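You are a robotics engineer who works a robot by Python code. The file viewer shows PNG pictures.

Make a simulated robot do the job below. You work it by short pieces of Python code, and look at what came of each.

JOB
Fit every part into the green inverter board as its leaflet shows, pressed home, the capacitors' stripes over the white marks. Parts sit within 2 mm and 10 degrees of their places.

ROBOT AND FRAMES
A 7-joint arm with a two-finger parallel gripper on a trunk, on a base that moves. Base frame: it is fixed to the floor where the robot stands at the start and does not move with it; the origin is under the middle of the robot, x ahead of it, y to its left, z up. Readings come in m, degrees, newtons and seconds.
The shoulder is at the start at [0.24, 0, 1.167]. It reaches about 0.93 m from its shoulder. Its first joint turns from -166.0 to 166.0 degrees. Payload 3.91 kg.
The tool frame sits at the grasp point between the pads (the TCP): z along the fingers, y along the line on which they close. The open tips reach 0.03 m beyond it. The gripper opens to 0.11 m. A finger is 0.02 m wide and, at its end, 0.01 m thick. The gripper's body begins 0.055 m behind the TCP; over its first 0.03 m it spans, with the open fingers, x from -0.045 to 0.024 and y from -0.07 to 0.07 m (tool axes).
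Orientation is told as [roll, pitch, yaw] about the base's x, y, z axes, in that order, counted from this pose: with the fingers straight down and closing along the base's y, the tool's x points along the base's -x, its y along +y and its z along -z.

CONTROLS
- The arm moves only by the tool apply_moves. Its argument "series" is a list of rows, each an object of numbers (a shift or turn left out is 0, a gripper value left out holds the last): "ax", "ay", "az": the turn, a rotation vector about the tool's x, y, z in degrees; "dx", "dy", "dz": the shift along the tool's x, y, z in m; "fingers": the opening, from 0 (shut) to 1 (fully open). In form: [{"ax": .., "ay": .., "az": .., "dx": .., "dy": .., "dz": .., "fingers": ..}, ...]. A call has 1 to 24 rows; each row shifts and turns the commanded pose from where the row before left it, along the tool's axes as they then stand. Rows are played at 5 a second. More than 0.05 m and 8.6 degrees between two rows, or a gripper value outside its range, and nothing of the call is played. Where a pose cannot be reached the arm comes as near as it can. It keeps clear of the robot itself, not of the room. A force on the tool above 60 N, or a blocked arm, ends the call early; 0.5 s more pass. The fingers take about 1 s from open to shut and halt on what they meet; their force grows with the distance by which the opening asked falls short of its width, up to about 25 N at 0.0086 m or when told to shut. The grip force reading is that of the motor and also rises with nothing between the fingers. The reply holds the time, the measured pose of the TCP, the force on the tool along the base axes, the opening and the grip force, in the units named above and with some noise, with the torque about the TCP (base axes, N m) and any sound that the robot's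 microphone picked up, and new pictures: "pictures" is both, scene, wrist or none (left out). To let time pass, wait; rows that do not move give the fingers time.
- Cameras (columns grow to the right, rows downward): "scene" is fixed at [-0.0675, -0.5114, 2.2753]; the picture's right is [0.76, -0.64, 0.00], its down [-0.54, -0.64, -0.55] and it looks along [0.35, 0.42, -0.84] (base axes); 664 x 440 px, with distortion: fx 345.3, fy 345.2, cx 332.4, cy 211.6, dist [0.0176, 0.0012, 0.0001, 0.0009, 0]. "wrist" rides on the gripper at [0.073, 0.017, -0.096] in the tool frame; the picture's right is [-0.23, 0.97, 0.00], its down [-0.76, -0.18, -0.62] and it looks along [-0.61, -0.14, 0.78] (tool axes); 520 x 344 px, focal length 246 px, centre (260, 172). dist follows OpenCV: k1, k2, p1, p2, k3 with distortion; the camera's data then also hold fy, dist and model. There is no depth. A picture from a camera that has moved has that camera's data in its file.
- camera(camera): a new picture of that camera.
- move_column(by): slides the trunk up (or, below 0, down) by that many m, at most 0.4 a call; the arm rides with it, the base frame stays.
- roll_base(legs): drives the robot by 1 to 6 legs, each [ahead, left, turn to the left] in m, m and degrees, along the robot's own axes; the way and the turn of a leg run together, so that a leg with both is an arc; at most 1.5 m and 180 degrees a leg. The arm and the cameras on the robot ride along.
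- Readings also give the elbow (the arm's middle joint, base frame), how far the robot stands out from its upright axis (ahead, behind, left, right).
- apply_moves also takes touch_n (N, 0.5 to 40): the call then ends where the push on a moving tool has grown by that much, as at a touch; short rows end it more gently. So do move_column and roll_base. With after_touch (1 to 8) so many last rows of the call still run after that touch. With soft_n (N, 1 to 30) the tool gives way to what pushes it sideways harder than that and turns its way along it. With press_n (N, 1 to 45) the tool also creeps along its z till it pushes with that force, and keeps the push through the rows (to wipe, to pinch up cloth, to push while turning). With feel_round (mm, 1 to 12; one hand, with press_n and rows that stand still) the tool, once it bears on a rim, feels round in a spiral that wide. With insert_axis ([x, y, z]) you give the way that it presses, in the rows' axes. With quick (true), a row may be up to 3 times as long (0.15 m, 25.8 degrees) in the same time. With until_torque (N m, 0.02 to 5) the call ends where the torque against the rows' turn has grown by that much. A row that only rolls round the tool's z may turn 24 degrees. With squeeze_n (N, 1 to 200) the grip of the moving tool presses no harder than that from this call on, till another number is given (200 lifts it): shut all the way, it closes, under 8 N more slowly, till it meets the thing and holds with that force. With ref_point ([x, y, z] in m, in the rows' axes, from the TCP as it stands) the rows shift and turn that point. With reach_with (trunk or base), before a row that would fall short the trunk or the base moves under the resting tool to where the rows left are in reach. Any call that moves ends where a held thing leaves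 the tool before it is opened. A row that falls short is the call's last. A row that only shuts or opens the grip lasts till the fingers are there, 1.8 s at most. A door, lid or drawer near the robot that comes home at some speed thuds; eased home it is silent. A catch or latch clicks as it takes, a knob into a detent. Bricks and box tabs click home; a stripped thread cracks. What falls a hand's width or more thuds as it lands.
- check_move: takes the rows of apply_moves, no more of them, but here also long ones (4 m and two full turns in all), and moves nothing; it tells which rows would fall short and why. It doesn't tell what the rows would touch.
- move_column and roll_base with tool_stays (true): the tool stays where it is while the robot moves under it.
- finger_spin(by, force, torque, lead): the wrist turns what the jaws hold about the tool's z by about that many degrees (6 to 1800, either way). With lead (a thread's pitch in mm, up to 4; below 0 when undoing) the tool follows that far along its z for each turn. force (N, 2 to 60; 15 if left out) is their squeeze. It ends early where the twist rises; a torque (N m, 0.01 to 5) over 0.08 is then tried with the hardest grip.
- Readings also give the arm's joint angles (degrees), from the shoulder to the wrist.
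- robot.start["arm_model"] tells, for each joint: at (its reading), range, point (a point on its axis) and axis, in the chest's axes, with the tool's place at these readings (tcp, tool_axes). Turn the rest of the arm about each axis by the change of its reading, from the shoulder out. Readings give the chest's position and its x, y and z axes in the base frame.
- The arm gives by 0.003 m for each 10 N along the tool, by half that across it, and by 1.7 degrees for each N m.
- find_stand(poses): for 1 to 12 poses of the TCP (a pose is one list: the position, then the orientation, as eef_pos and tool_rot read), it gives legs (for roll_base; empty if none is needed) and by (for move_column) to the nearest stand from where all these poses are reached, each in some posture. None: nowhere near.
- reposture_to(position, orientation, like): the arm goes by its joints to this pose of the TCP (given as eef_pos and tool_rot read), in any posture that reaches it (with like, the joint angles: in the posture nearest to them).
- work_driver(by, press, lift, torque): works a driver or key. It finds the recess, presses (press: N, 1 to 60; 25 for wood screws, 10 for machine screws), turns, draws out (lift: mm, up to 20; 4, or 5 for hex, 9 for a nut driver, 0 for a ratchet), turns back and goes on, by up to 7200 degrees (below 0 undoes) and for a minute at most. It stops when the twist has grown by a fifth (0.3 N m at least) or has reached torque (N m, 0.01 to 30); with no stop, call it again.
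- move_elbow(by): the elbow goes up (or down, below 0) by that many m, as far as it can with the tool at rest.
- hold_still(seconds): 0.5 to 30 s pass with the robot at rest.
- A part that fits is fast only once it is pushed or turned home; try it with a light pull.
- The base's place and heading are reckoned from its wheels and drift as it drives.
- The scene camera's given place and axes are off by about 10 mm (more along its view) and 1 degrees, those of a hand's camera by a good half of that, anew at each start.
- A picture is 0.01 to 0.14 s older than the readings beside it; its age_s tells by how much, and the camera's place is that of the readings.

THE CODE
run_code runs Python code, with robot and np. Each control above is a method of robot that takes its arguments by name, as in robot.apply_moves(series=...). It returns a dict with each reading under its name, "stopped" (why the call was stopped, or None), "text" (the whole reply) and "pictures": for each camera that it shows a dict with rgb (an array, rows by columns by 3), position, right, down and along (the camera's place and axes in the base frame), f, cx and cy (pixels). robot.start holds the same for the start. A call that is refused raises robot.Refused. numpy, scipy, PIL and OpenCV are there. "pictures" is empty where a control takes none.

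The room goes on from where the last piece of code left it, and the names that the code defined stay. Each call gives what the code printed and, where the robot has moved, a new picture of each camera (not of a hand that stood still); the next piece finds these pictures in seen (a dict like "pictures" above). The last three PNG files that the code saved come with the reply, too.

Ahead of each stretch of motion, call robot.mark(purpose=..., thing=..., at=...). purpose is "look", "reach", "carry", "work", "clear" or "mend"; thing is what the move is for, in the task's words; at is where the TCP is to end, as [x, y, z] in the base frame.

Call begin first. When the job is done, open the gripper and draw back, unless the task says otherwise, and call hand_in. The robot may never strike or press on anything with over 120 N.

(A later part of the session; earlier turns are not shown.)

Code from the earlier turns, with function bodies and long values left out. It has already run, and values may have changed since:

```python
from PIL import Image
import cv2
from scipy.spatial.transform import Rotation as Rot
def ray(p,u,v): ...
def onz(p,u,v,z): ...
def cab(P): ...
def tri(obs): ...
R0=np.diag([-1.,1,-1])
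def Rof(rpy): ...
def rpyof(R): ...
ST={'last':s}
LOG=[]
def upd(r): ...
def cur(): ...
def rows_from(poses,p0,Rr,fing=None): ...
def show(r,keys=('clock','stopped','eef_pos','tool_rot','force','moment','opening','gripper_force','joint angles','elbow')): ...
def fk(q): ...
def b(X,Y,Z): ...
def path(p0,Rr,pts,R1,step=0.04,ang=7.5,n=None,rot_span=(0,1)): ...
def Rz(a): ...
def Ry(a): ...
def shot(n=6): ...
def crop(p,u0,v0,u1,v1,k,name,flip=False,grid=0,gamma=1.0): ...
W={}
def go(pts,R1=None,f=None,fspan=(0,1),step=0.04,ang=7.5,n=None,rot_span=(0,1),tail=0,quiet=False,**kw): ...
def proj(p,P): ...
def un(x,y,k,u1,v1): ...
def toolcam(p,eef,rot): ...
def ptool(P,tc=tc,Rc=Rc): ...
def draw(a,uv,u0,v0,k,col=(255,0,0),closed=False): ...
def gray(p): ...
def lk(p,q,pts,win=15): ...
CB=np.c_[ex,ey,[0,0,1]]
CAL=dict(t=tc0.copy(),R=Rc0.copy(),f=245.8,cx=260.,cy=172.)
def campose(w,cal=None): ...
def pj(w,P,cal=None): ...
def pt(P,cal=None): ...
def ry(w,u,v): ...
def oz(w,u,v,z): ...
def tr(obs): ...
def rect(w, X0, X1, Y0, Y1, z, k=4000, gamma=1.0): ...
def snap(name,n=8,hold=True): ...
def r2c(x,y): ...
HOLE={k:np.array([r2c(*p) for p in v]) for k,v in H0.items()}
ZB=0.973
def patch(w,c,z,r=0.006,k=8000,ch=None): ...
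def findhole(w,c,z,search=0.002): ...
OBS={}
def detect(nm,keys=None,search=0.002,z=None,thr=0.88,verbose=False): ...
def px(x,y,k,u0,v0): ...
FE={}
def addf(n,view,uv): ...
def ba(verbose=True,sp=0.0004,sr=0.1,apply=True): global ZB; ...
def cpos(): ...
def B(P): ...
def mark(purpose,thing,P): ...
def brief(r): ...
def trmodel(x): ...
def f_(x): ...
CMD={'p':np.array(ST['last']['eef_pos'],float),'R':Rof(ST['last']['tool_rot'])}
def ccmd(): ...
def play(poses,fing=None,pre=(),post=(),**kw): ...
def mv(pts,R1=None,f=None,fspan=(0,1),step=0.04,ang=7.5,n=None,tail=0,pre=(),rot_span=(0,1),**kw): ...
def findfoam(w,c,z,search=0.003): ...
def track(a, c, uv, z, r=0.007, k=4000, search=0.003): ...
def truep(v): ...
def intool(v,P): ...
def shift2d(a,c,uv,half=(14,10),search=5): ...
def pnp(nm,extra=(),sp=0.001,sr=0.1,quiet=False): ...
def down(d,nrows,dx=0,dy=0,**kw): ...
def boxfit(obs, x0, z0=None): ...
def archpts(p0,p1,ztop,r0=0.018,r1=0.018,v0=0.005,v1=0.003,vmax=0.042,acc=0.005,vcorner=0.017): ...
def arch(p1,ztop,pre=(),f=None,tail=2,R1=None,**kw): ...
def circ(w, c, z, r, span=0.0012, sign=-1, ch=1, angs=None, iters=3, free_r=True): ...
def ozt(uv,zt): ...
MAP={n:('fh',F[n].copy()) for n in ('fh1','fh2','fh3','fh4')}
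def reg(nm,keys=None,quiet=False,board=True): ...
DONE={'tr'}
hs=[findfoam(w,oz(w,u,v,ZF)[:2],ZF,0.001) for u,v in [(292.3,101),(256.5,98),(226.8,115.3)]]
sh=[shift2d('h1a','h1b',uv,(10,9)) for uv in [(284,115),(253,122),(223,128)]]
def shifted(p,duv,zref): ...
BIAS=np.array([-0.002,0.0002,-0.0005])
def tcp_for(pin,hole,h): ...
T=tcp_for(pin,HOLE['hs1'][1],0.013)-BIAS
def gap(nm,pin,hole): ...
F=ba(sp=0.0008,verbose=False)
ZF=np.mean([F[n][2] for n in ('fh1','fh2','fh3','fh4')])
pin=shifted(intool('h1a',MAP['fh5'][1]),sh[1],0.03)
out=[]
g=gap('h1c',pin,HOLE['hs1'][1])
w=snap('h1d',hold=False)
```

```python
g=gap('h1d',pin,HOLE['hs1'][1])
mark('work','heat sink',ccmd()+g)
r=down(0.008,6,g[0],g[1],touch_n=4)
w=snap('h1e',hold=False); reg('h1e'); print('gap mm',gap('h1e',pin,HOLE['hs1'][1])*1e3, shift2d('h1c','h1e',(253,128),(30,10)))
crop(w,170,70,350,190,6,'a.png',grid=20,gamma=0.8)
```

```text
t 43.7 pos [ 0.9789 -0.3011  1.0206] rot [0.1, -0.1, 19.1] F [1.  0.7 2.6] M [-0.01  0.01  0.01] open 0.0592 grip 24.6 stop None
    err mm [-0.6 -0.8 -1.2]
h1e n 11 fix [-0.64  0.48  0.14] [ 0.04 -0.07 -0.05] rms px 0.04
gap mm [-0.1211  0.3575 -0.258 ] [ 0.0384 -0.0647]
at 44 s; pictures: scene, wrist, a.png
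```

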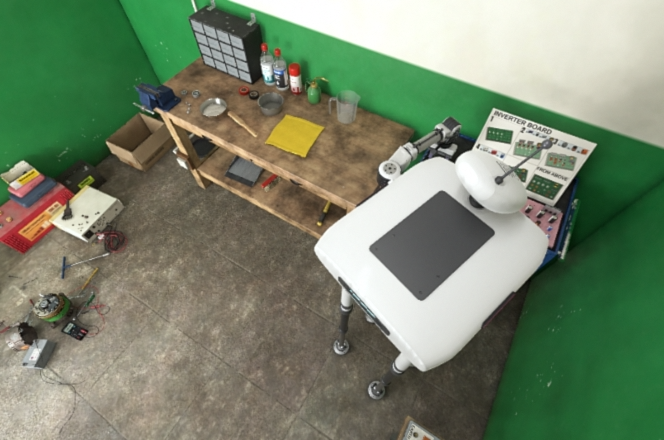

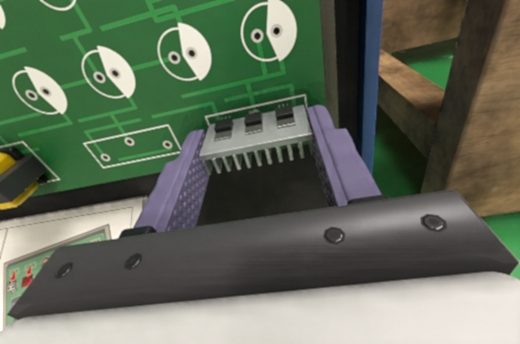

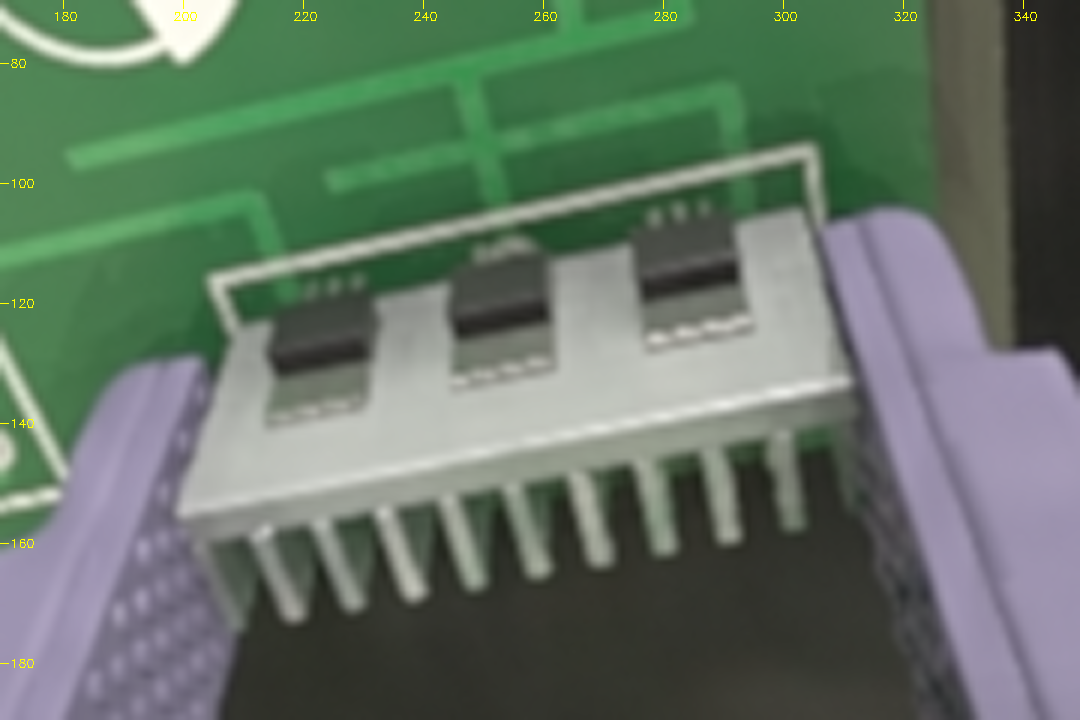

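```python
def meanF(r):
    for l in r['text'].split('\n'):
        if l.startswith('mean force'): return CB.T@np.array(eval(l.split(':')[1]))
    return CB.T@np.array(r['force'])
def seat(nm,pin,hole,N=15,rows=4):
    r=upd(robot.apply_moves(series=[{'dx':0.0}]*rows,press_n=N)); brief(r)
    heard='snap' in r['text']; Fz=r['force'][2]
    snap(nm+'p',hold=False,n=5); reg(nm+'p',quiet=True); g1=gap(nm+'p',pin,hole); print('pressed gap mm',g1*1e3,'snap',heard)
    return heard,Fz,g1
def pull(nm,pin,hole,Fz):
    d=(Fz+3.8)*0.00031
    r=upd(robot.apply_moves(series=[{'dz':-d*0.6},{'dz':-d*0.4},{'dx':0.0},{'dx':0.0}])); brief(r)
    snap(nm+'q',hold=False,n=5); reg(nm+'q',quiet=True); g2=gap(nm+'q',pin,hole); f=meanF(r)[2]; print('pulled gap mm',g2*1e3,'Fz',f)
    c=ccmd(); CMD['p']=B([c[0],c[1],cpos()[2]+0.0010-f*0.0003])
    return f,g2
heard,Fz,g1=seat('h1',pin,HOLE['hs1'][1])
if heard: f,g2=pull('h1',pin,HOLE['hs1'][1],Fz)
```

```text
t 44.7 pos [ 0.9778 -0.3002  1.0195] rot [0.2, -0.3, 19.0] F [ 2.6  2.8 16.1] M [-0.06  0.07 -0.03] open 0.0592 grip 25.2 stop None
    ['mean force: [2.23, 2.52, 10.25]', 'heard: snap']
pressed gap mm [-0.4112 -0.226   0.6461] snap True
t 45.6 pos [ 0.9777 -0.3003  1.0195] rot [0.3, -0.2, 19.0] F [0.5 2.1 2.2] M [-0.04 -0.04 -0.06] open 0.0592 grip 24.6 stop None
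    ['mean force: [-0.42, 3.21, 2.09]']
pulled gap mm [-0.4134 -0.2319  0.6044] Fz 2.09
at 46 s; pictures: scene, wrist
```

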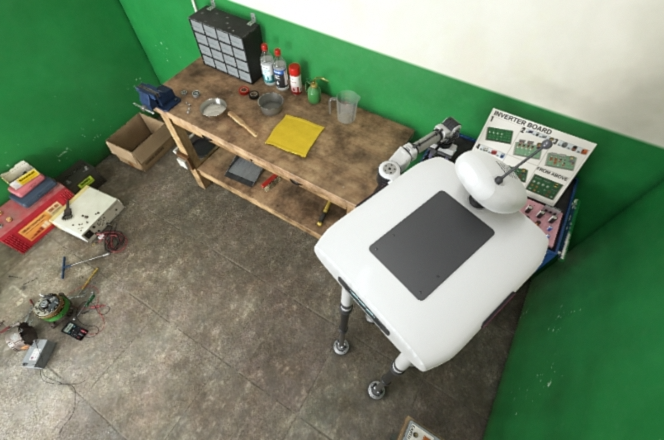

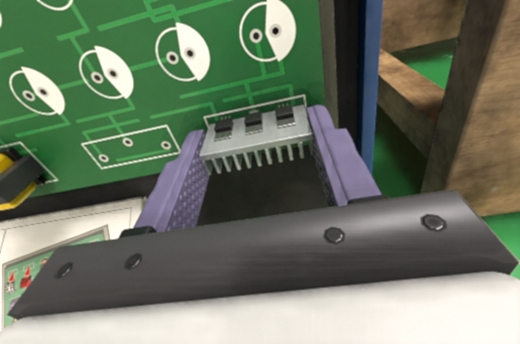

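```python
def pullmore(nm,pin,hole,Fz,k=0.00036):
    d=(Fz+4.2)*k
    r=upd(robot.apply_moves(series=[{'dz':-d},{'dx':0.0},{'dx':0.0}])); brief(r)
    snap(nm+'q',hold=False,n=5); reg(nm+'q',quiet=True); g2=gap(nm+'q',pin,hole); f=meanF(r)[2]; print('pulled gap mm',g2*1e3,'Fz',f)
    c=ccmd(); CMD['p']=B([c[0],c[1],cpos()[2]+0.0010-f*0.0003])
    return f,g2
f,g2=pullmore('h1',pin,HOLE['hs1'][1],2.1)
print([shift2d('h1c','h1q',uv,(10,9)) for uv in [(284,115),(253,122),(223,128),(250,150)]])
```

```text
t 46.3 pos [ 0.9778 -0.3002  1.0195] rot [0.3, -0.2, 19.0] F [ 1.4  3.1 -2. ] M [ 0.01 -0.13 -0.07] open 0.0592 grip 25.1 stop None
    ['mean force: [-0.03, 3.68, -2.45]']
pulled gap mm [-0.4132 -0.2325  0.5973] Fz -2.45
[array([0.0947, 0.031 ]), array([0.1526, 0.0027]), array([0.1023, 0.0583]), array([0.0735, 0.2255])]
at 46 s; pictures: scene, wrist
```

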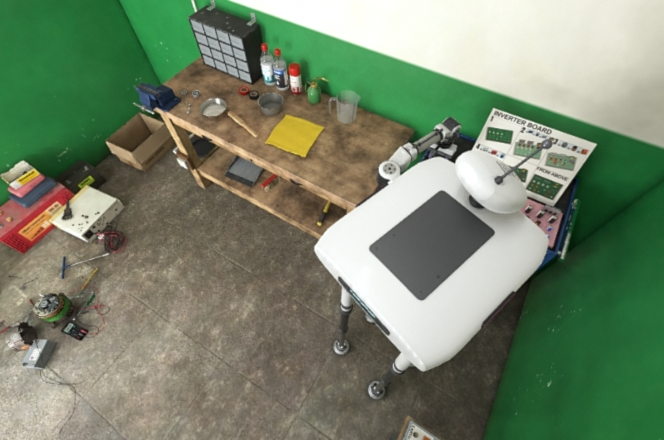

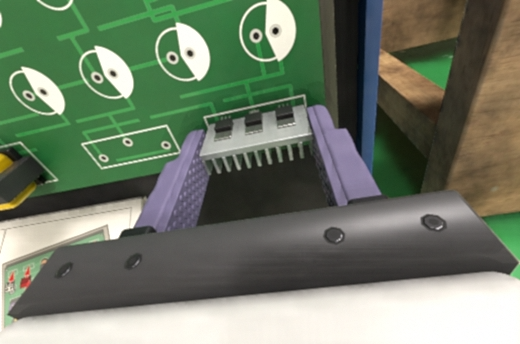

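```python
DONE.add('hs1')
def release(thing,width):
    mark('clear',thing,ccmd()+[0,0,0.04])
    return [{'fingers':width/0.11}]
def arch_fit(p1,ztop,pre=(),tail=2,**kw):
    for acc,vc,vm,v0 in [(0.005,0.017,0.042,0.005),(0.006,0.019,0.046,0.006),(0.0075,0.021,0.049,0.007),(0.009,0.024,0.0495,0.008),(0.011,0.027,0.0495,0.009),(0.014,0.03,0.0495,0.01)]:
        ak=dict(acc=acc,vcorner=vc,vmax=vm,v0=v0,r0=kw.get('r0',0.018),r1=kw.get('r1',0.018))
        if len(archpts(ccmd(),p1,ztop,**ak))+len(pre)+tail<=24: break
    kw.update(ak); return arch(p1,ztop,pre=pre,tail=tail,**kw)
r=play([],pre=release('heat sink',0.071))
G=np.array([0.9905,-0.8302,1.0165]); mark('reach','second heat sink',G)
r=arch_fit(G,1.064)
w=snap('h2a',hold=False); reg('h2a'); print(w['feat'].keys(),truep('h2a'))
print(shift2d('h1a','h2a',(253,128),(40,14),8),ST['last']['joint angles'])
crop(w,130,40,390,220,5,'a.png',grid=20,gamma=0.8)
```

```text
t 47.1 pos [ 0.9799 -0.3016  1.021 ] rot [0.0, 0.2, 19.0] F [-1.2  1.1 -0.1] M [-0.01  0.01  0.02] open 0.0711 grip 0.1 stop None
    ['mean force: [-0.18, 1.35, -0.94]']
    err mm [ 0.4 -1.2 -0.2]
t 52.0 pos [ 0.988  -0.8306  1.017 ] rot [0.0, 0.2, 19.0] F [ 0.  -0.2  0.5] M [ 0.   -0.02  0.05] open 0.0711 grip 0.1 stop None
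    ['mean force: [-0.15, 0.15, 0.05]']
    err mm [-2.5 -0.4  0.5]
h2a n 3 fix [ 1.26 -1.02 -0.54] [ 0.3   0.02 -0.18] rms px 0.33
dict_keys(['cap2', 'cap3', 'fh5']) [ 0.9893 -0.8316  1.0165]
[ 2.3019 -3.2735] [-30.9, 97.6, 90.0, 90.6, -97.8, -90.0, -78.3]
at 52 s; pictures: scene, wrist, a.png
```

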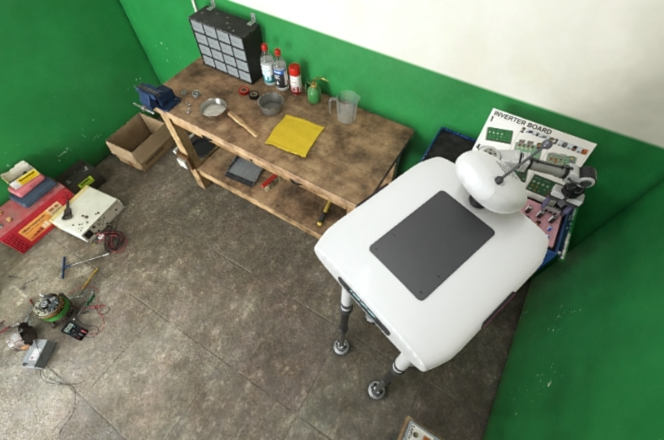

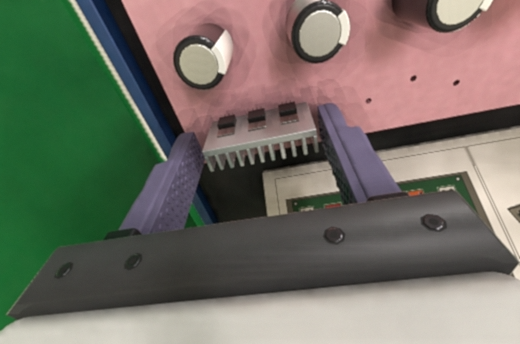

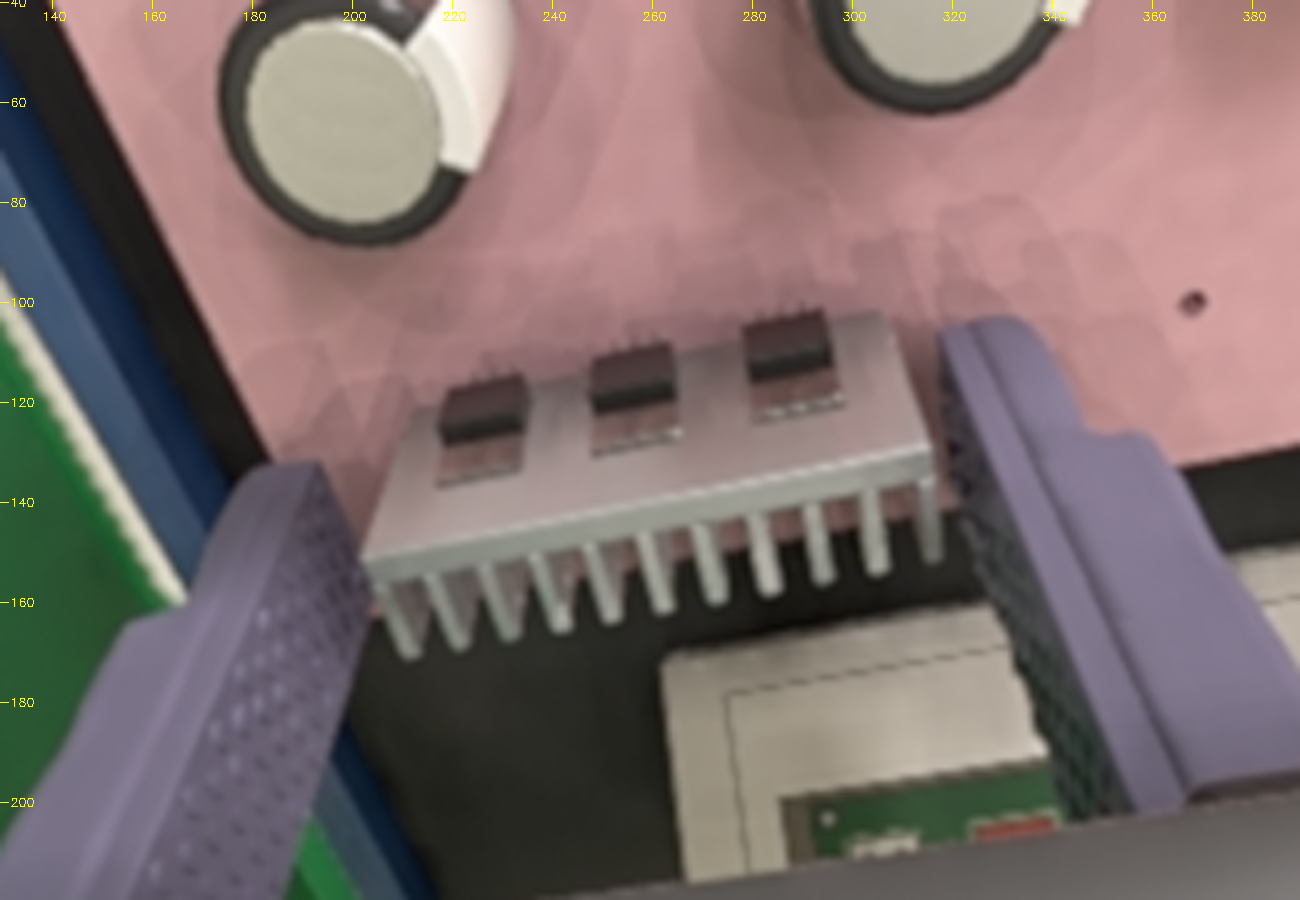

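```python
YAW=0.36
MAP['fh6']=('fh',MAP['fh5'][1]+Rz(YAW)@[0.008,0.024,0]); MAP['fh7']=('fh',MAP['fh5'][1]+Rz(YAW)@[0.008,-0.024,0])
reg('h2a'); print(w['feat'].keys(),truep('h2a'))
for n,uv in w['feat'].items(): print(n,(pj(w,MAP[n][1])[0]-uv).round(2),MAP[n][1])
for n,uv in w['feat'].items(): addf(n,'h2a',uv)
c=circ(W['h1b'],MAP['cap3'][1],1.0053,0.008); addf('cap3','h1b',pj(W['h1b'],c[0])[0])
for n in('fh6','fh7'): FE.pop(n,None)
F=ba(sp=0.0008,verbose=False)
print({n:F[n].round(4) for n in F if n in MAP}, W['h2a']['fix'])
d=shift2d('h1q','h2a',(253,125),(40,12),8); print(d)
pinq=intool('h1q',np.r_[HOLE['hs1'][1],ZB]); print(pinq, shifted(pinq,d,0.03))
```

```text
h2a n 5 fix [ 1.35 -0.93 -0.32] [ 0.18 -0.03 -0.09] rms px 0.35
dict_keys(['cap2', 'cap3', 'fh5', 'fh6', 'fh7']) [ 0.9894 -0.8316  1.0167]
cap2 [-0.07  0.55] [ 0.9419 -0.7949  1.005 ]
cap3 [ 0.01 -0.8 ] [ 0.9416 -0.8447  1.0053]
fh5 [ 0.13 -0.06] [ 0.9826 -0.7394  0.9709]
fh6 [-0.03 -0.18] [ 0.9905 -0.7153  0.9709]
fh7 [-0.01  0.46] [ 0.9908 -0.7633  0.9709]
{'fh1': array([ 0.9755, -0.6134,  0.9709]), 'fh2': array([ 0.9755, -0.6354,  0.971 ]), 'cap0': array([ 0.9409, -0.6946,  1.0053]), 'cap1': array([ 0.9412, -0.7444,  1.0054]), 'cap2': array([ 0.9415, -0.7943,  1.0055]), 'fh3': array([ 0.9974, -0.6133,  0.9709]), 'fh4': array([ 0.9975, -0.6353,  0.971 ]), 'fh5': array([ 0.9821, -0.7391,  0.9715]), 'cap3': array([ 0.9418, -0.8444,  1.0054])} [ 0.0012 -0.0003  0.0001 -0.      0.      0.0001]
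[ 3.1387 -3.7978]
[ 0.0054 -0.0004  0.0442] [0.0074 0.0019 0.0442]
at 52 s; pictures: none, as the robot has not moved
```

```python
def setmap(F):
    for n in MAP:
        if n in F: MAP[n]=(MAP[n][0],F[n].copy())+MAP[n][2:]
setmap(F); MAP['fh5'][1][2]=ZF
MAP['fh6']=('fh',MAP['fh5'][1]+Rz(YAW)@[0.008,0.024,0]); MAP['fh7']=('fh',MAP['fh5'][1]+Rz(YAW)@[0.008,-0.024,0])
def grip(nm,dx=0,dy=0):
    if abs(dx)+abs(dy)>1e-6:
        r=play([(CMD['p']+B([dx,dy,0]),CMD['R'])],post=[{'fingers':0.0}])
    else: r=play([],pre=[{'fingers':0.0}])
    snap(nm,hold=False,n=6); reg(nm); return r
r=grip('h2g',dy=0.0022)
def transfer(pinref,uv,d,zf,dz):
    return pinref+ozt(np.array(uv)+d,zf+dz)-ozt(np.array(uv),zf)
d=shift2d('h1q','h2g',(253,125),(40,12),8); dz=truep('h2g')[2]-truep('h1a')[2]
pin=transfer(pinq,(253,125),d,0.03,dz); print(d,dz,pin)
BIAS=np.array([-0.0015,0.0002,-0.001])
T=tcp_for(pin,HOLE['hs2'][1],0.010)-BIAS; print(T)
mark('carry','second heat sink',T-[0,0,0.010])
r=arch_fit(T,1.078,r0=0.03,r1=0.022)
w=snap('h2c',hold=False); reg('h2c')
d=shift2d('h1q','h2c',(253,125),(40,12),8); pin=transfer(pinq,(253,125),d,0.03,dz); print(d,pin)
print([shift2d('h1q','h2c',uv,(10,9),8) for uv in [(284,115),(253,122),(223,128)]])
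print('gap mm',gap('h2c',pin,HOLE['hs2'][1])*1e3)
crop(w,100,0,490,200,4,'a.png',grid=20,gamma=0.8)
```

```text
t 53.2 pos [ 0.988  -0.8297  1.0172] rot [0.0, 0.2, 19.0] F [ 0.6 -0.  -0.5] M [-0.01 -0.01 -0.06] open 0.0592 grip 24.8 stop None
    err mm [-2.5 -1.7  0.7]
h2g n 5 fix [ 0.53  1.58 -0.08] [-0.11  0.06 -0.01] rms px 0.07
[-0.1664 -2.1491] 0.0013291566576181246 [ 0.0061 -0.0004  0.0456]
[ 0.9815 -0.3883  1.032 ]
t 57.9 pos [ 0.9798 -0.3885  1.032 ] rot [0.0, 0.2, 19.0] F [ 0.7 -0.4 -0.5] M [-0.02 -0.03  0.02] open 0.0592 grip 24.6 stop None
    ['mean force: [0.25, 0.25, -0.47]']
    err mm [-1.7 -0.2 -0. ]
h2c n 8 fix [-0.39  0.73  0.12] [0.12 0.04 0.07] rms px 0.04
[-0.1565 -2.0695] [ 0.0061 -0.0004  0.0456]
[array([-0.2891, -2.0301]), array([-0.1544, -2.0412]), array([ 0.0824, -2.0705])]
gap mm [  0.7794  -0.3649 -11.107 ]
at 58 s; pictures: scene, wrist, a.png
```

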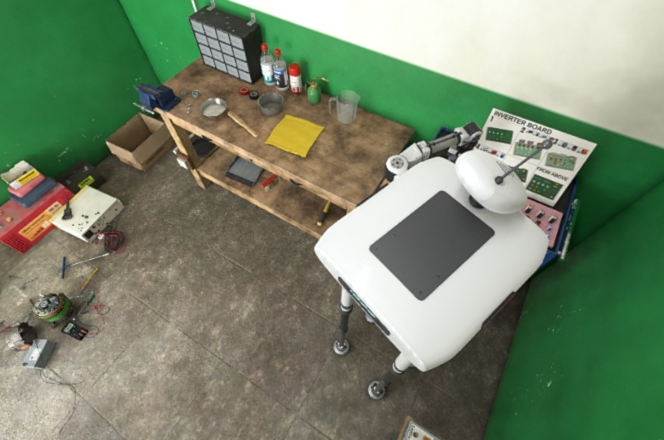

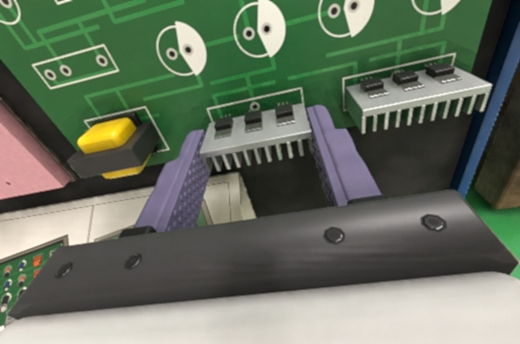

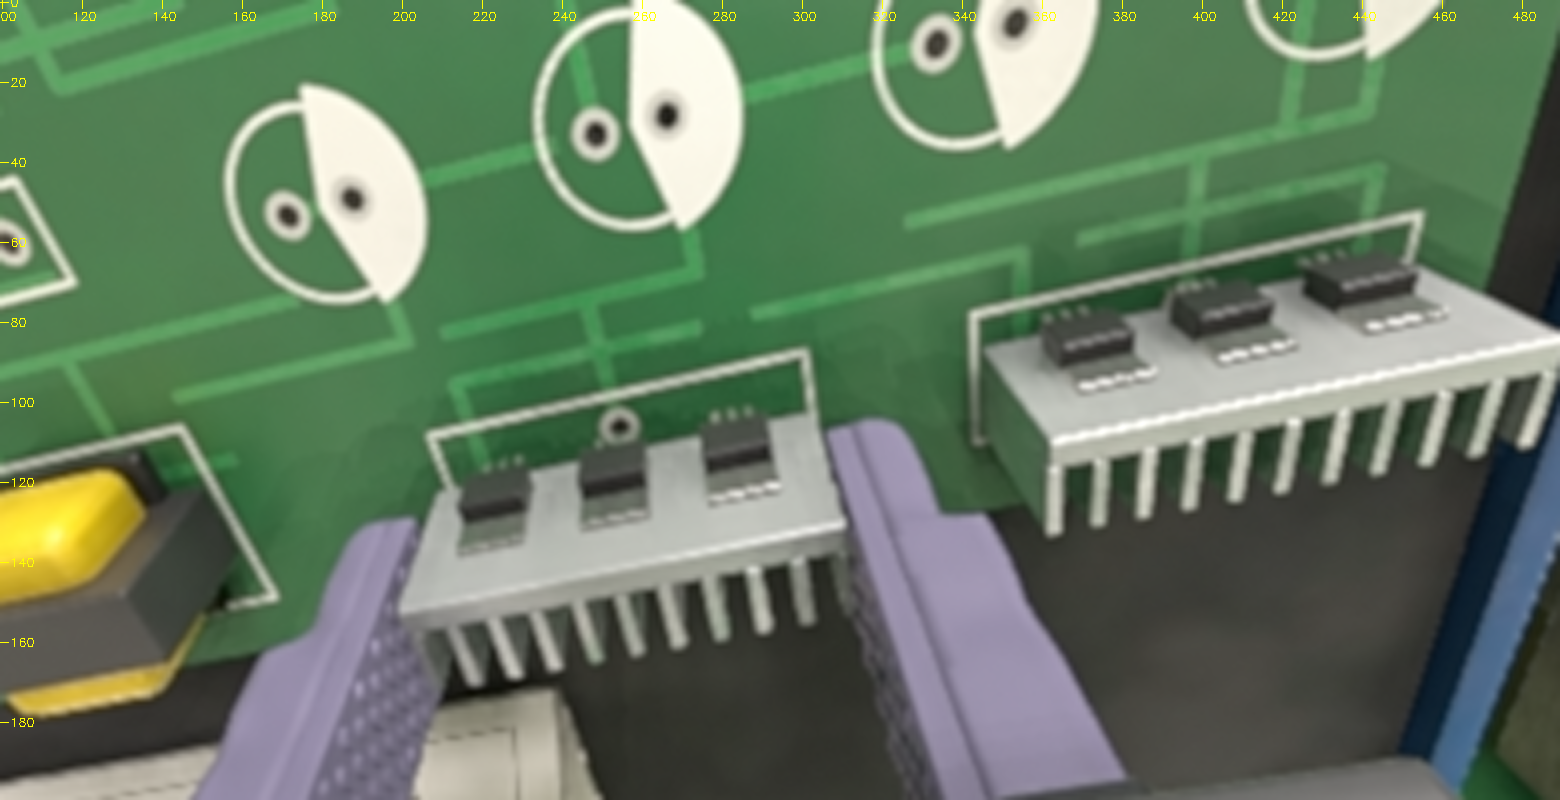

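```python
def sync_after_stop():
    c=ccmd(); CMD['p']=B([c[0],c[1],cpos()[2]+0.0007-0.0003*ST['last']['force'][2]])
def insert(nm,pin,hole,g,thing,gain=1.0,extra=0.0,nrows=None):
    mark('work',thing,ccmd()+g)
    d=-g[2]+extra
    r=down(d,nrows or max(4,int(round(d/0.0018))),g[0]*gain,g[1]*gain,touch_n=4)
    if r['stopped']: sync_after_stop()
    snap(nm+'e',hold=False,n=5); reg(nm+'e',quiet=True); g=gap(nm+'e',pin,hole); print('gap mm',g*1e3)
    return g
g=insert('h2',pin,HOLE['hs2'][1],gap('h2c',pin,HOLE['hs2'][1]),'second heat sink')
print(shift2d('h2c','h2e',(253,125),(40,12),8))
```

```text
t 59.6 pos [ 0.9805 -0.3891  1.0219] rot [0.1, 0.1, 19.0] F [-0.4  1.1  1.8] M [-0.02  0.02  0.03] open 0.0592 grip 24.8 stop None
    err mm [-1.8 -0.4  1. ]
gap mm [-0.2035  0.4653 -0.8886]
[0.0117 0.0044]
at 60 s; pictures: scene, wrist
```

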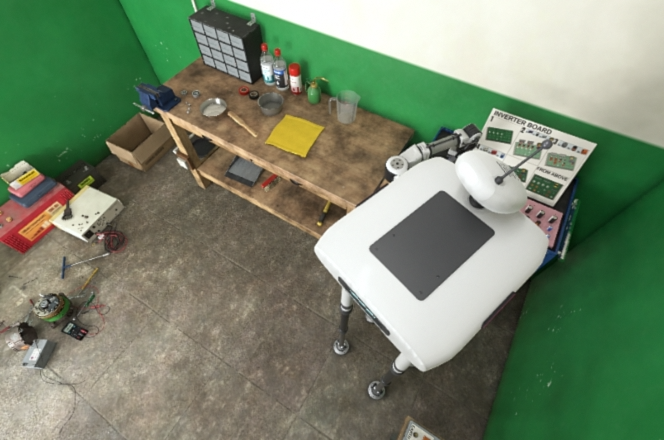

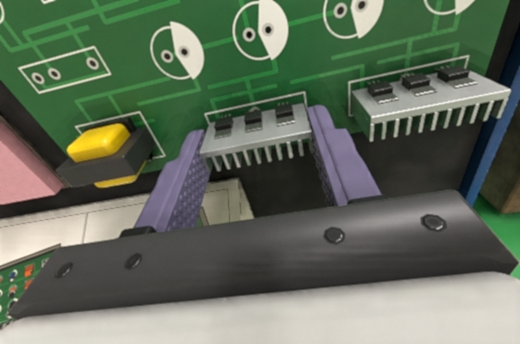

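```python
def pull(nm,pin,hole,Fz,k=0.00035):
    d=(Fz+3.8)*k
    r=upd(robot.apply_moves(series=[{'dz':-d*0.6},{'dz':-d*0.4},{'dx':0.0},{'dx':0.0}])); f=meanF(r)[2]; print('  pull',round(d*1e3,1),'mm ->',f)
    if f>-2.0:
        k2=np.clip(d/max(Fz-f,1),0.0003,0.0005); d2=(f+4.0)*k2
        r=upd(robot.apply_moves(series=[{'dz':-d2},{'dx':0.0},{'dx':0.0}])); f=meanF(r)[2]; print('  pull',round(d2*1e3,1),'mm ->',f)
    brief(r)
    snap(nm+'q',hold=False,n=5); reg(nm+'q',quiet=True); g2=gap(nm+'q',pin,hole); print('pulled gap mm',g2*1e3,'Fz',f)
    c=ccmd(); CMD['p']=B([c[0],c[1],cpos()[2]+0.0005-f*0.0003])
    return f,g2
heard,Fz,g1=seat('h2',pin,HOLE['hs2'][1])
if heard: f,g2=pull('h2',pin,HOLE['hs2'][1],Fz)
crop(W['t2'],170,0,330,90,9,'a.png',grid=10,gamma=0.7)
crop(W['t4'],170,0,330,90,9,'b.png',grid=10,gamma=0.7)
crop(W['t5'],0,70,130,150,9,'c.png',grid=10,gamma=0.7)
```

```text
t 60.6 pos [ 0.9803 -0.3884  1.022 ] rot [0.1, 0.1, 19.0] F [-2.4  2.2 12.3] M [ 0.01  0.1  -0.03] open 0.0592 grip 24.7 stop None
    ['mean force: [-0.82, 0.81, 10.11]', 'heard: snap']
pressed gap mm [ 0.19    0.0323 -0.0961] snap True
  pull 5.6 mm -> 2.75
  pull 3.4 mm -> -5.25
t 62.2 pos [ 0.9804 -0.3884  1.022 ] rot [0.0, 0.2, 19.0] F [-1.3  0.3 -5.3] M [ 0.02 -0.05  0.  ] open 0.0592 grip 24.8 stop None
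    ['mean force: [-0.92, 0.47, -5.25]']
pulled gap mm [ 0.1799  0.0311 -0.0057] Fz -5.25
at 62 s; pictures: scene, wrist, a.png, b.png, c.png
```

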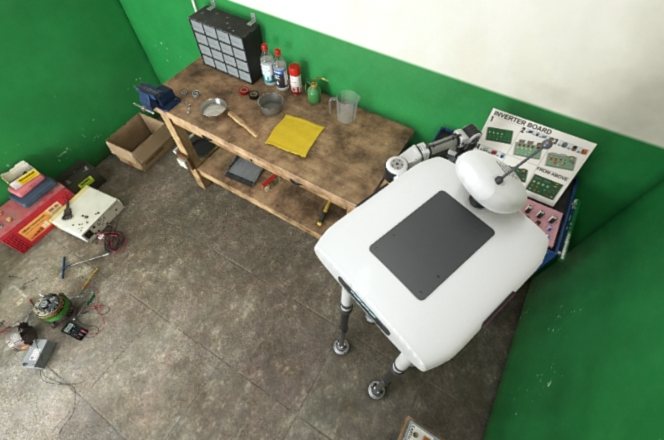

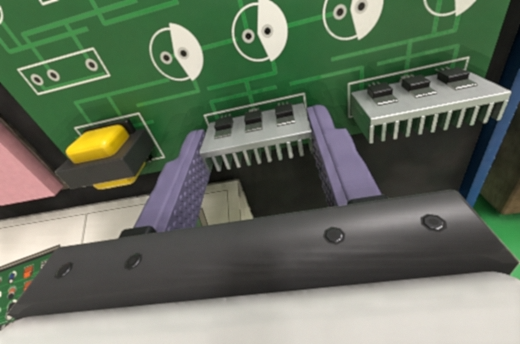

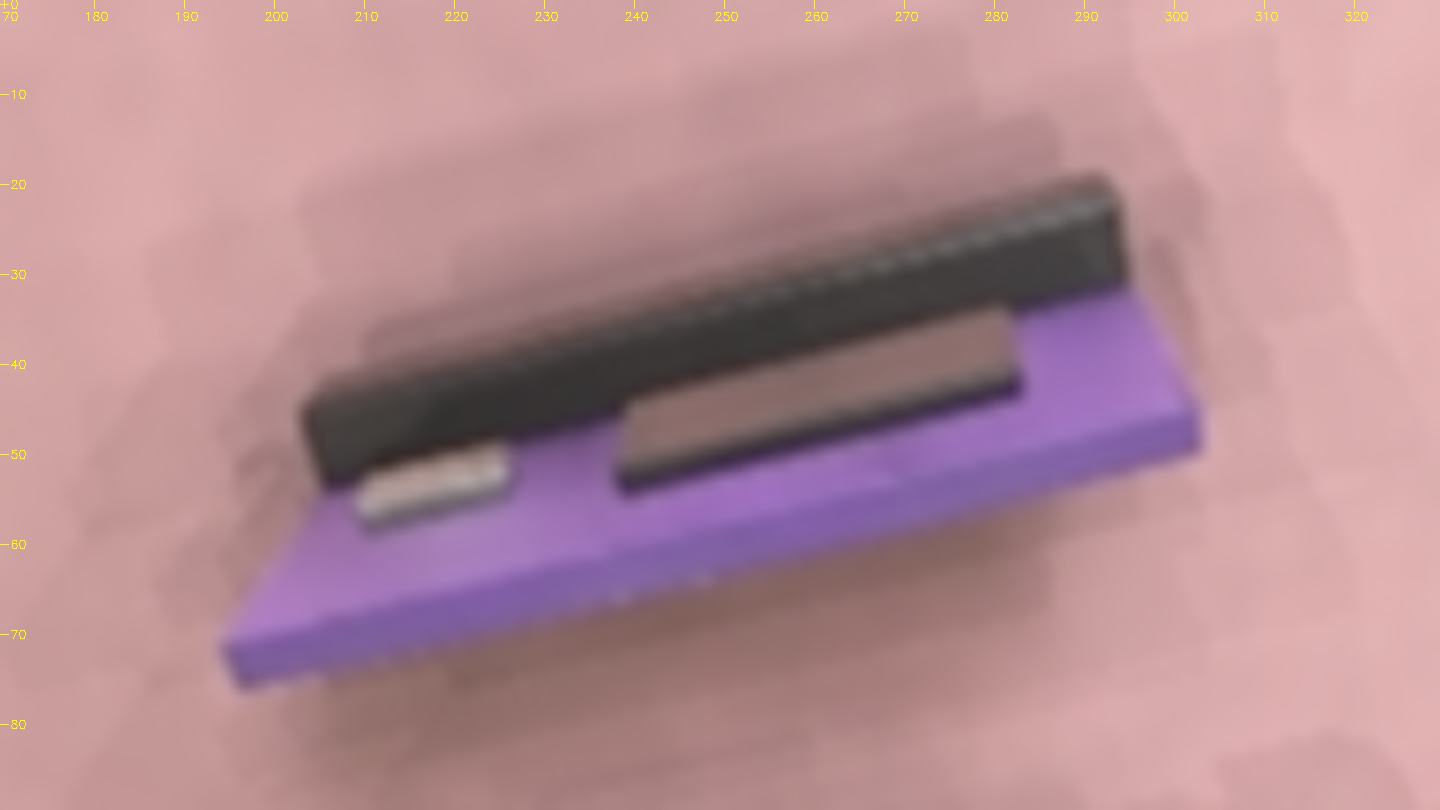

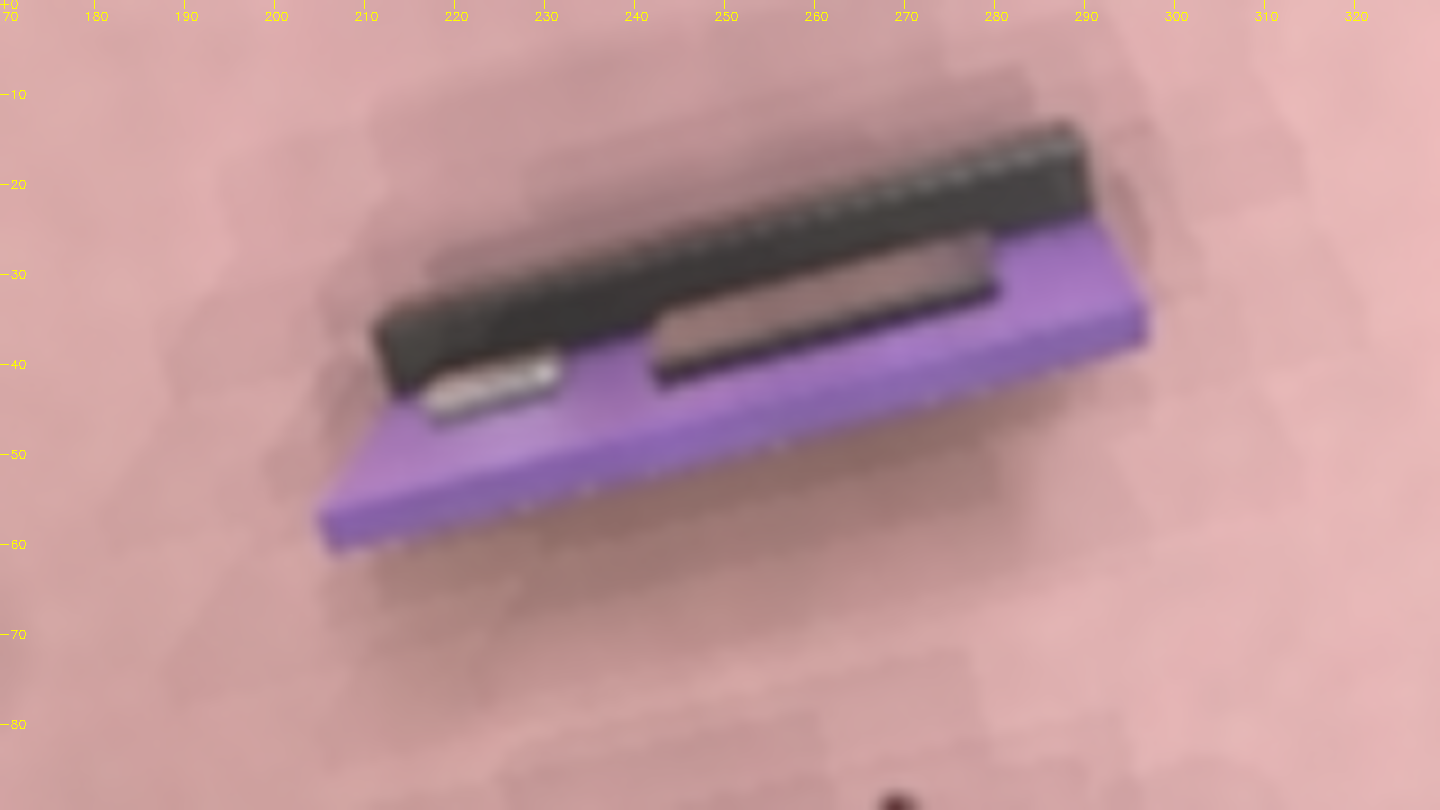

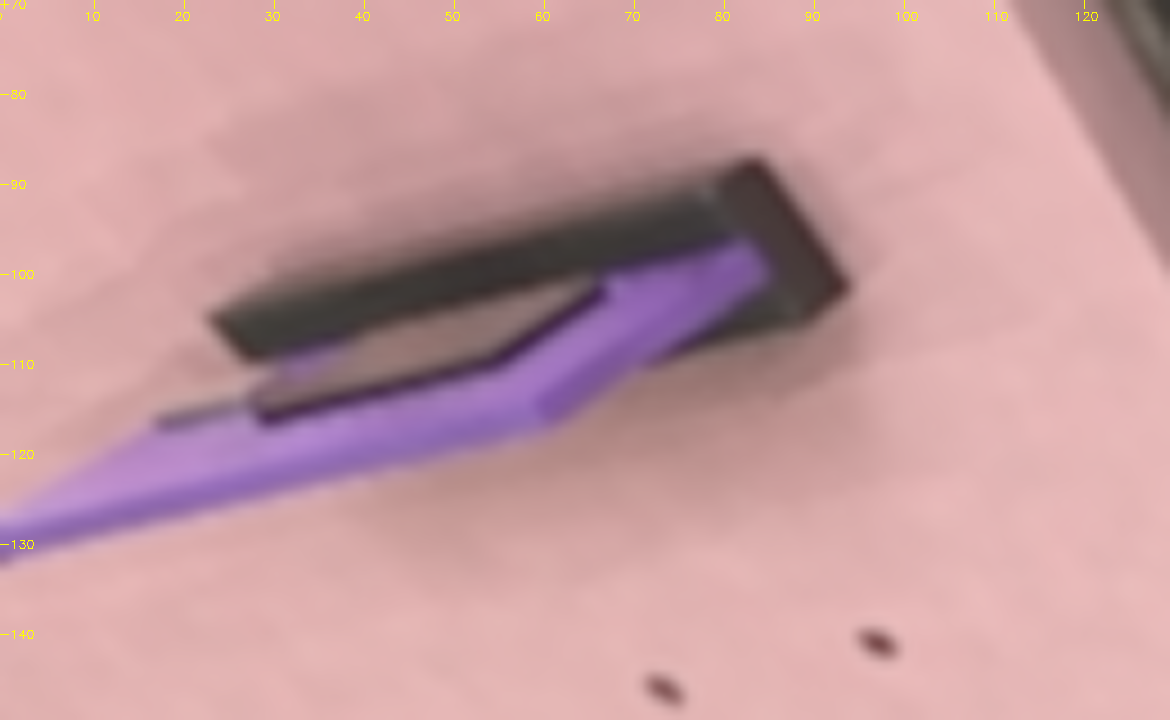

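```python
DONE.add('hs2')
oP=[('t2',c,px(*p,9,170,0)) for c,p in [((-1,1,1),(1200,408)),((1,1,1),(1203,452)),((-1,-1,1),(220,645)),((1,-1,1),(240,690))]]
oP+=[('t5',c,px(*p,9,0,70)) for c,p in [((-1,1,1),(530,395)),((1,1,1),(552,425))]]
mP=boxfit(oP,[0.94,-0.616,0.002,0.046,0.034])
oH=[('t2',c,px(*p,9,170,0)) for c,p in [((-1,1,0),(1105,172)),((-1,1,1),(1118,203)),((-1,-1,1),(300,410)),((-1,-1,0),(325,376))]]
oH+=[('t5',c,px(*p,9,0,70)) for c,p in [((-1,1,0),(760,155)),((-1,1,1),(715,185)),((1,1,0),(852,288)),((1,1,1),(805,322)),((-1,-1,1),(205,320))]]
mH=boxfit(oH,[0.94,-0.616,0.012,0.046,0.006])
print(HOLE['mod'])
Image.fromarray(rect(W['t5'],0.905,0.95,-0.52,-0.45,ZB,k=16000)).save('a.png')
```

```text
box [ 0.9404 -0.6164  0.002   0.0457  0.0339] rms 0.36
box [ 0.9402 -0.6164  0.0107  0.0448  0.0076] rms 0.46
[[ 0.9265 -0.4697]
 [ 0.9267 -0.4946]
 [ 0.9267 -0.5056]]
at 62 s; pictures: a.png
```

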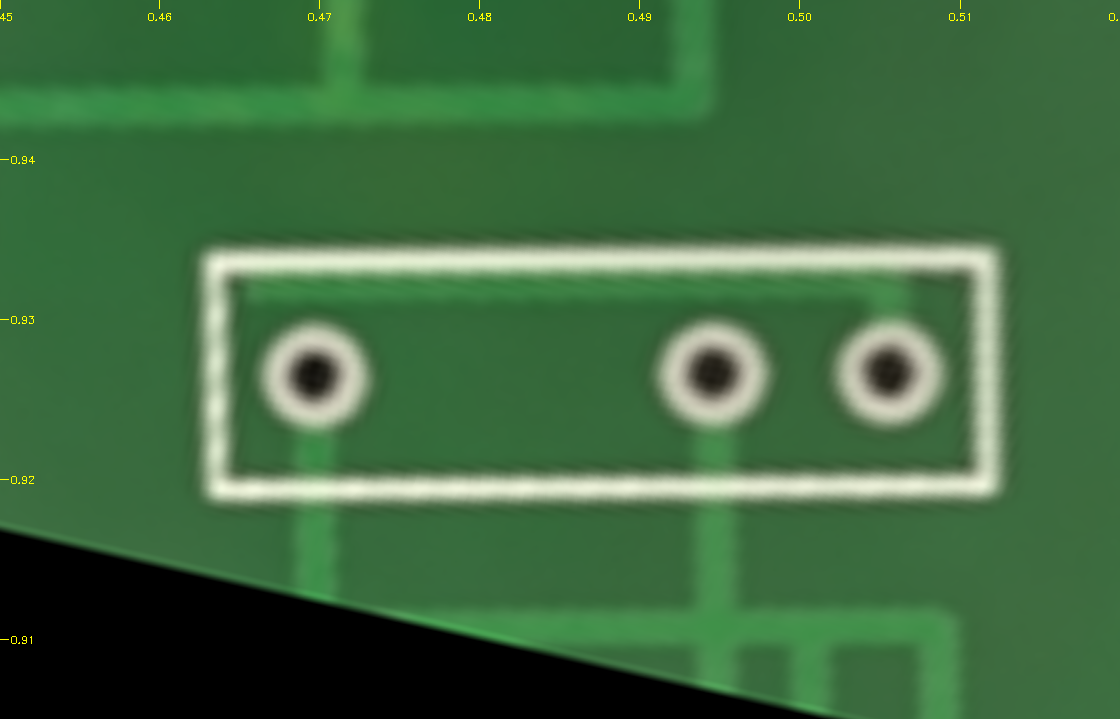

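```python
r=play([],pre=release('second heat sink',0.071))
G=np.array([0.9403+0.002,-0.6164,1.0052]); mark('reach','purple module',G)
r=arch_fit(G,1.06,f=0.057/0.11)
w=snap('ma',hold=False); reg('ma'); print(w['feat'].keys(),truep('ma'))
print('centre in tool',intool('ma',np.array([0.9403,-0.6164,ZF]))*1e3)
crop(w,130,40,390,220,5,'a.png',grid=20,gamma=0.8)
```

```text
t 64.3 pos [ 0.9794 -0.3893  1.0263] rot [0.0, 0.2, 19.0] F [-0.1 -0.6  0.2] M [-0.03  0.    0.  ] open 0.071 grip 0.0 stop None
    ['mean force: [-0.18, -0.24, -0.09]']
    err mm [-2.9 -0.6  2.2]
t 68.9 pos [ 0.9392 -0.6152  1.0052] rot [0.0, -0.3, 18.8] F [ 0.5 -0.2  0.8] M [ 0.02 -0.02  0.02] open 0.0568 grip 0.0 stop None
    ['mean force: [0.26, -0.31, 0.07]']
    err mm [-3.1  1.2  0. ]
ma n 8 fix [ 0.06 -0.76 -1.13] [0.16 0.24 0.11] rms px 0.09
dict_keys(['fh1', 'fh2', 'fh3', 'fh4', 'cap0', 'fh7']) [ 0.9392 -0.6159  1.0041]
centre in tool [-1.04   -0.5563 33.1462]
at 69 s; pictures: scene, wrist, a.png
```

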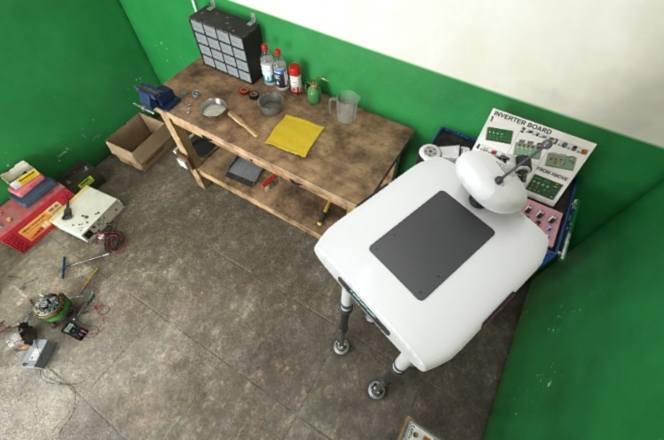

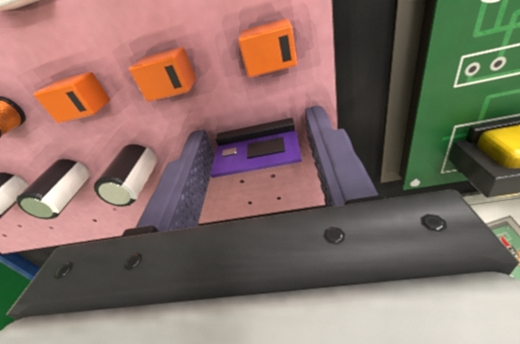

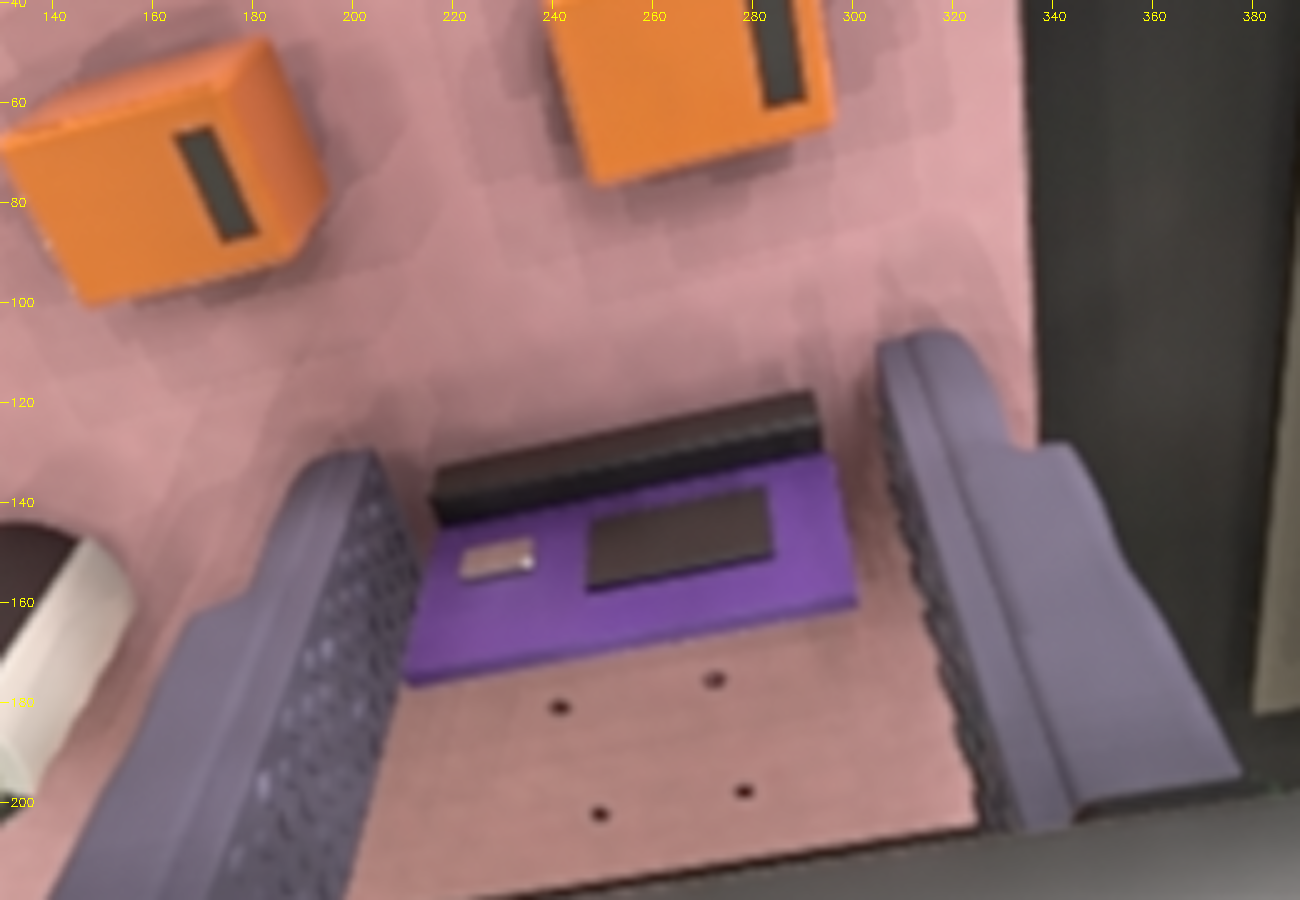

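```python
r=grip('mg')
d=shift2d('ma','mg',(256,143),(34,12),5); print(d)
pinA=intool('ma',np.array([0.9403,-0.6164,ZF+0.0005])); dz=truep('mg')[2]-truep('ma')[2]
pin=transfer(pinA,(256,143),d,0.02,dz); print(dz,pin)
hole=HOLE['mod'][[0,2]].mean(0)
BIAS=np.array([-0.0022,0.0004,-0.0003])
T=tcp_for(pin,hole,0.010)-BIAS; print(T)
mark('carry','purple module',T-[0,0,0.010])
r=arch_fit(T,1.042,r0=0.018,r1=0.012)
w=snap('mc',hold=False); reg('mc'); print(OBS['mc'].keys(),w['feat'].keys())
d=shift2d('ma','mc',(256,143),(34,12),5); pin=transfer(pinA,(256,143),d,0.02,dz); print(d,pin)
print([shift2d('ma','mc',uv,(9,9),5) for uv in [(280,148),(228,150),(285,125),(224,138)]])
print('gap mm',gap('mc',pin,hole)*1e3)
for i,dy in enumerate((0.018,-0.007,-0.018)):
    h=findfoam(w,np.array([0.9403,-0.6164+dy]),ZF); print(h)
crop(w,100,0,490,200,4,'a.png',grid=20,gamma=0.8)
```

```text
t 70.0 pos [ 0.9392 -0.6152  1.0052] rot [0.0, -0.3, 18.8] F [-0.  -0.4 -0.3] M [-0.   -0.03  0.01] open 0.0455 grip 25.6 stop None
    ['mean force: [0.01, 0.2, 0.18]']
    err mm [-3.1  1.2  0. ]
mg n 10 fix [ 0.06 -0.82 -1.15] [0.19 0.23 0.14] rms px 0.24
[ 0.6184 -0.0547]
-1.5475021133415368e-05 [-0.0011 -0.0002  0.0326]
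[ 0.9277 -0.4879  1.0184]
t 72.9 pos [ 0.9257 -0.4864  1.0175] rot [0.2, 0.0, 18.7] F [-0.1  0.3  0.1] M [0.03 0.01 0.  ] open 0.0455 grip 25.2 stop None
    ['mean force: [0.1, 0.2, -0.58]']
    err mm [-2.1  1.5 -0.9]
mc n 14 fix [0.66 0.03 0.08] [0.07 0.07 0.09] rms px 0.06
dict_keys([('bc3', 0), ('bc3', 1), ('bc4', 0), ('bc4', 1), ('bl1', 0), ('bl1', 1), ('rd1', 0), ('rd1', 1), ('bz', 0), ('bz', 1)]) dict_keys(['fh1', 'fh2', 'fh3', 'fh4'])
[ 0.8206 -0.1599] [-0.001  -0.0001  0.0326]
[array([ 0.8201, -0.0026]), array([ 0.9532, -0.2191]), array([ 0.6334, -0.0563]), array([ 0.6455, -0.3155])]
gap mm [-0.7131 -1.3485 -9.4808]
(array([ 0.9404, -0.5988,  0.9709]), array([113.6393, 168.0312]), np.float64(0.9783718271820377))
(array([ 0.9404, -0.624 ,  0.9709]), array([ 84.0829, 173.8997]), np.float64(0.9713993818229542))
(array([ 0.9405, -0.6349,  0.9709]), array([ 71.7298, 176.4565]), np.float64(0.9711017763993822))
at 73 s; pictures: scene, wrist, a.png
```

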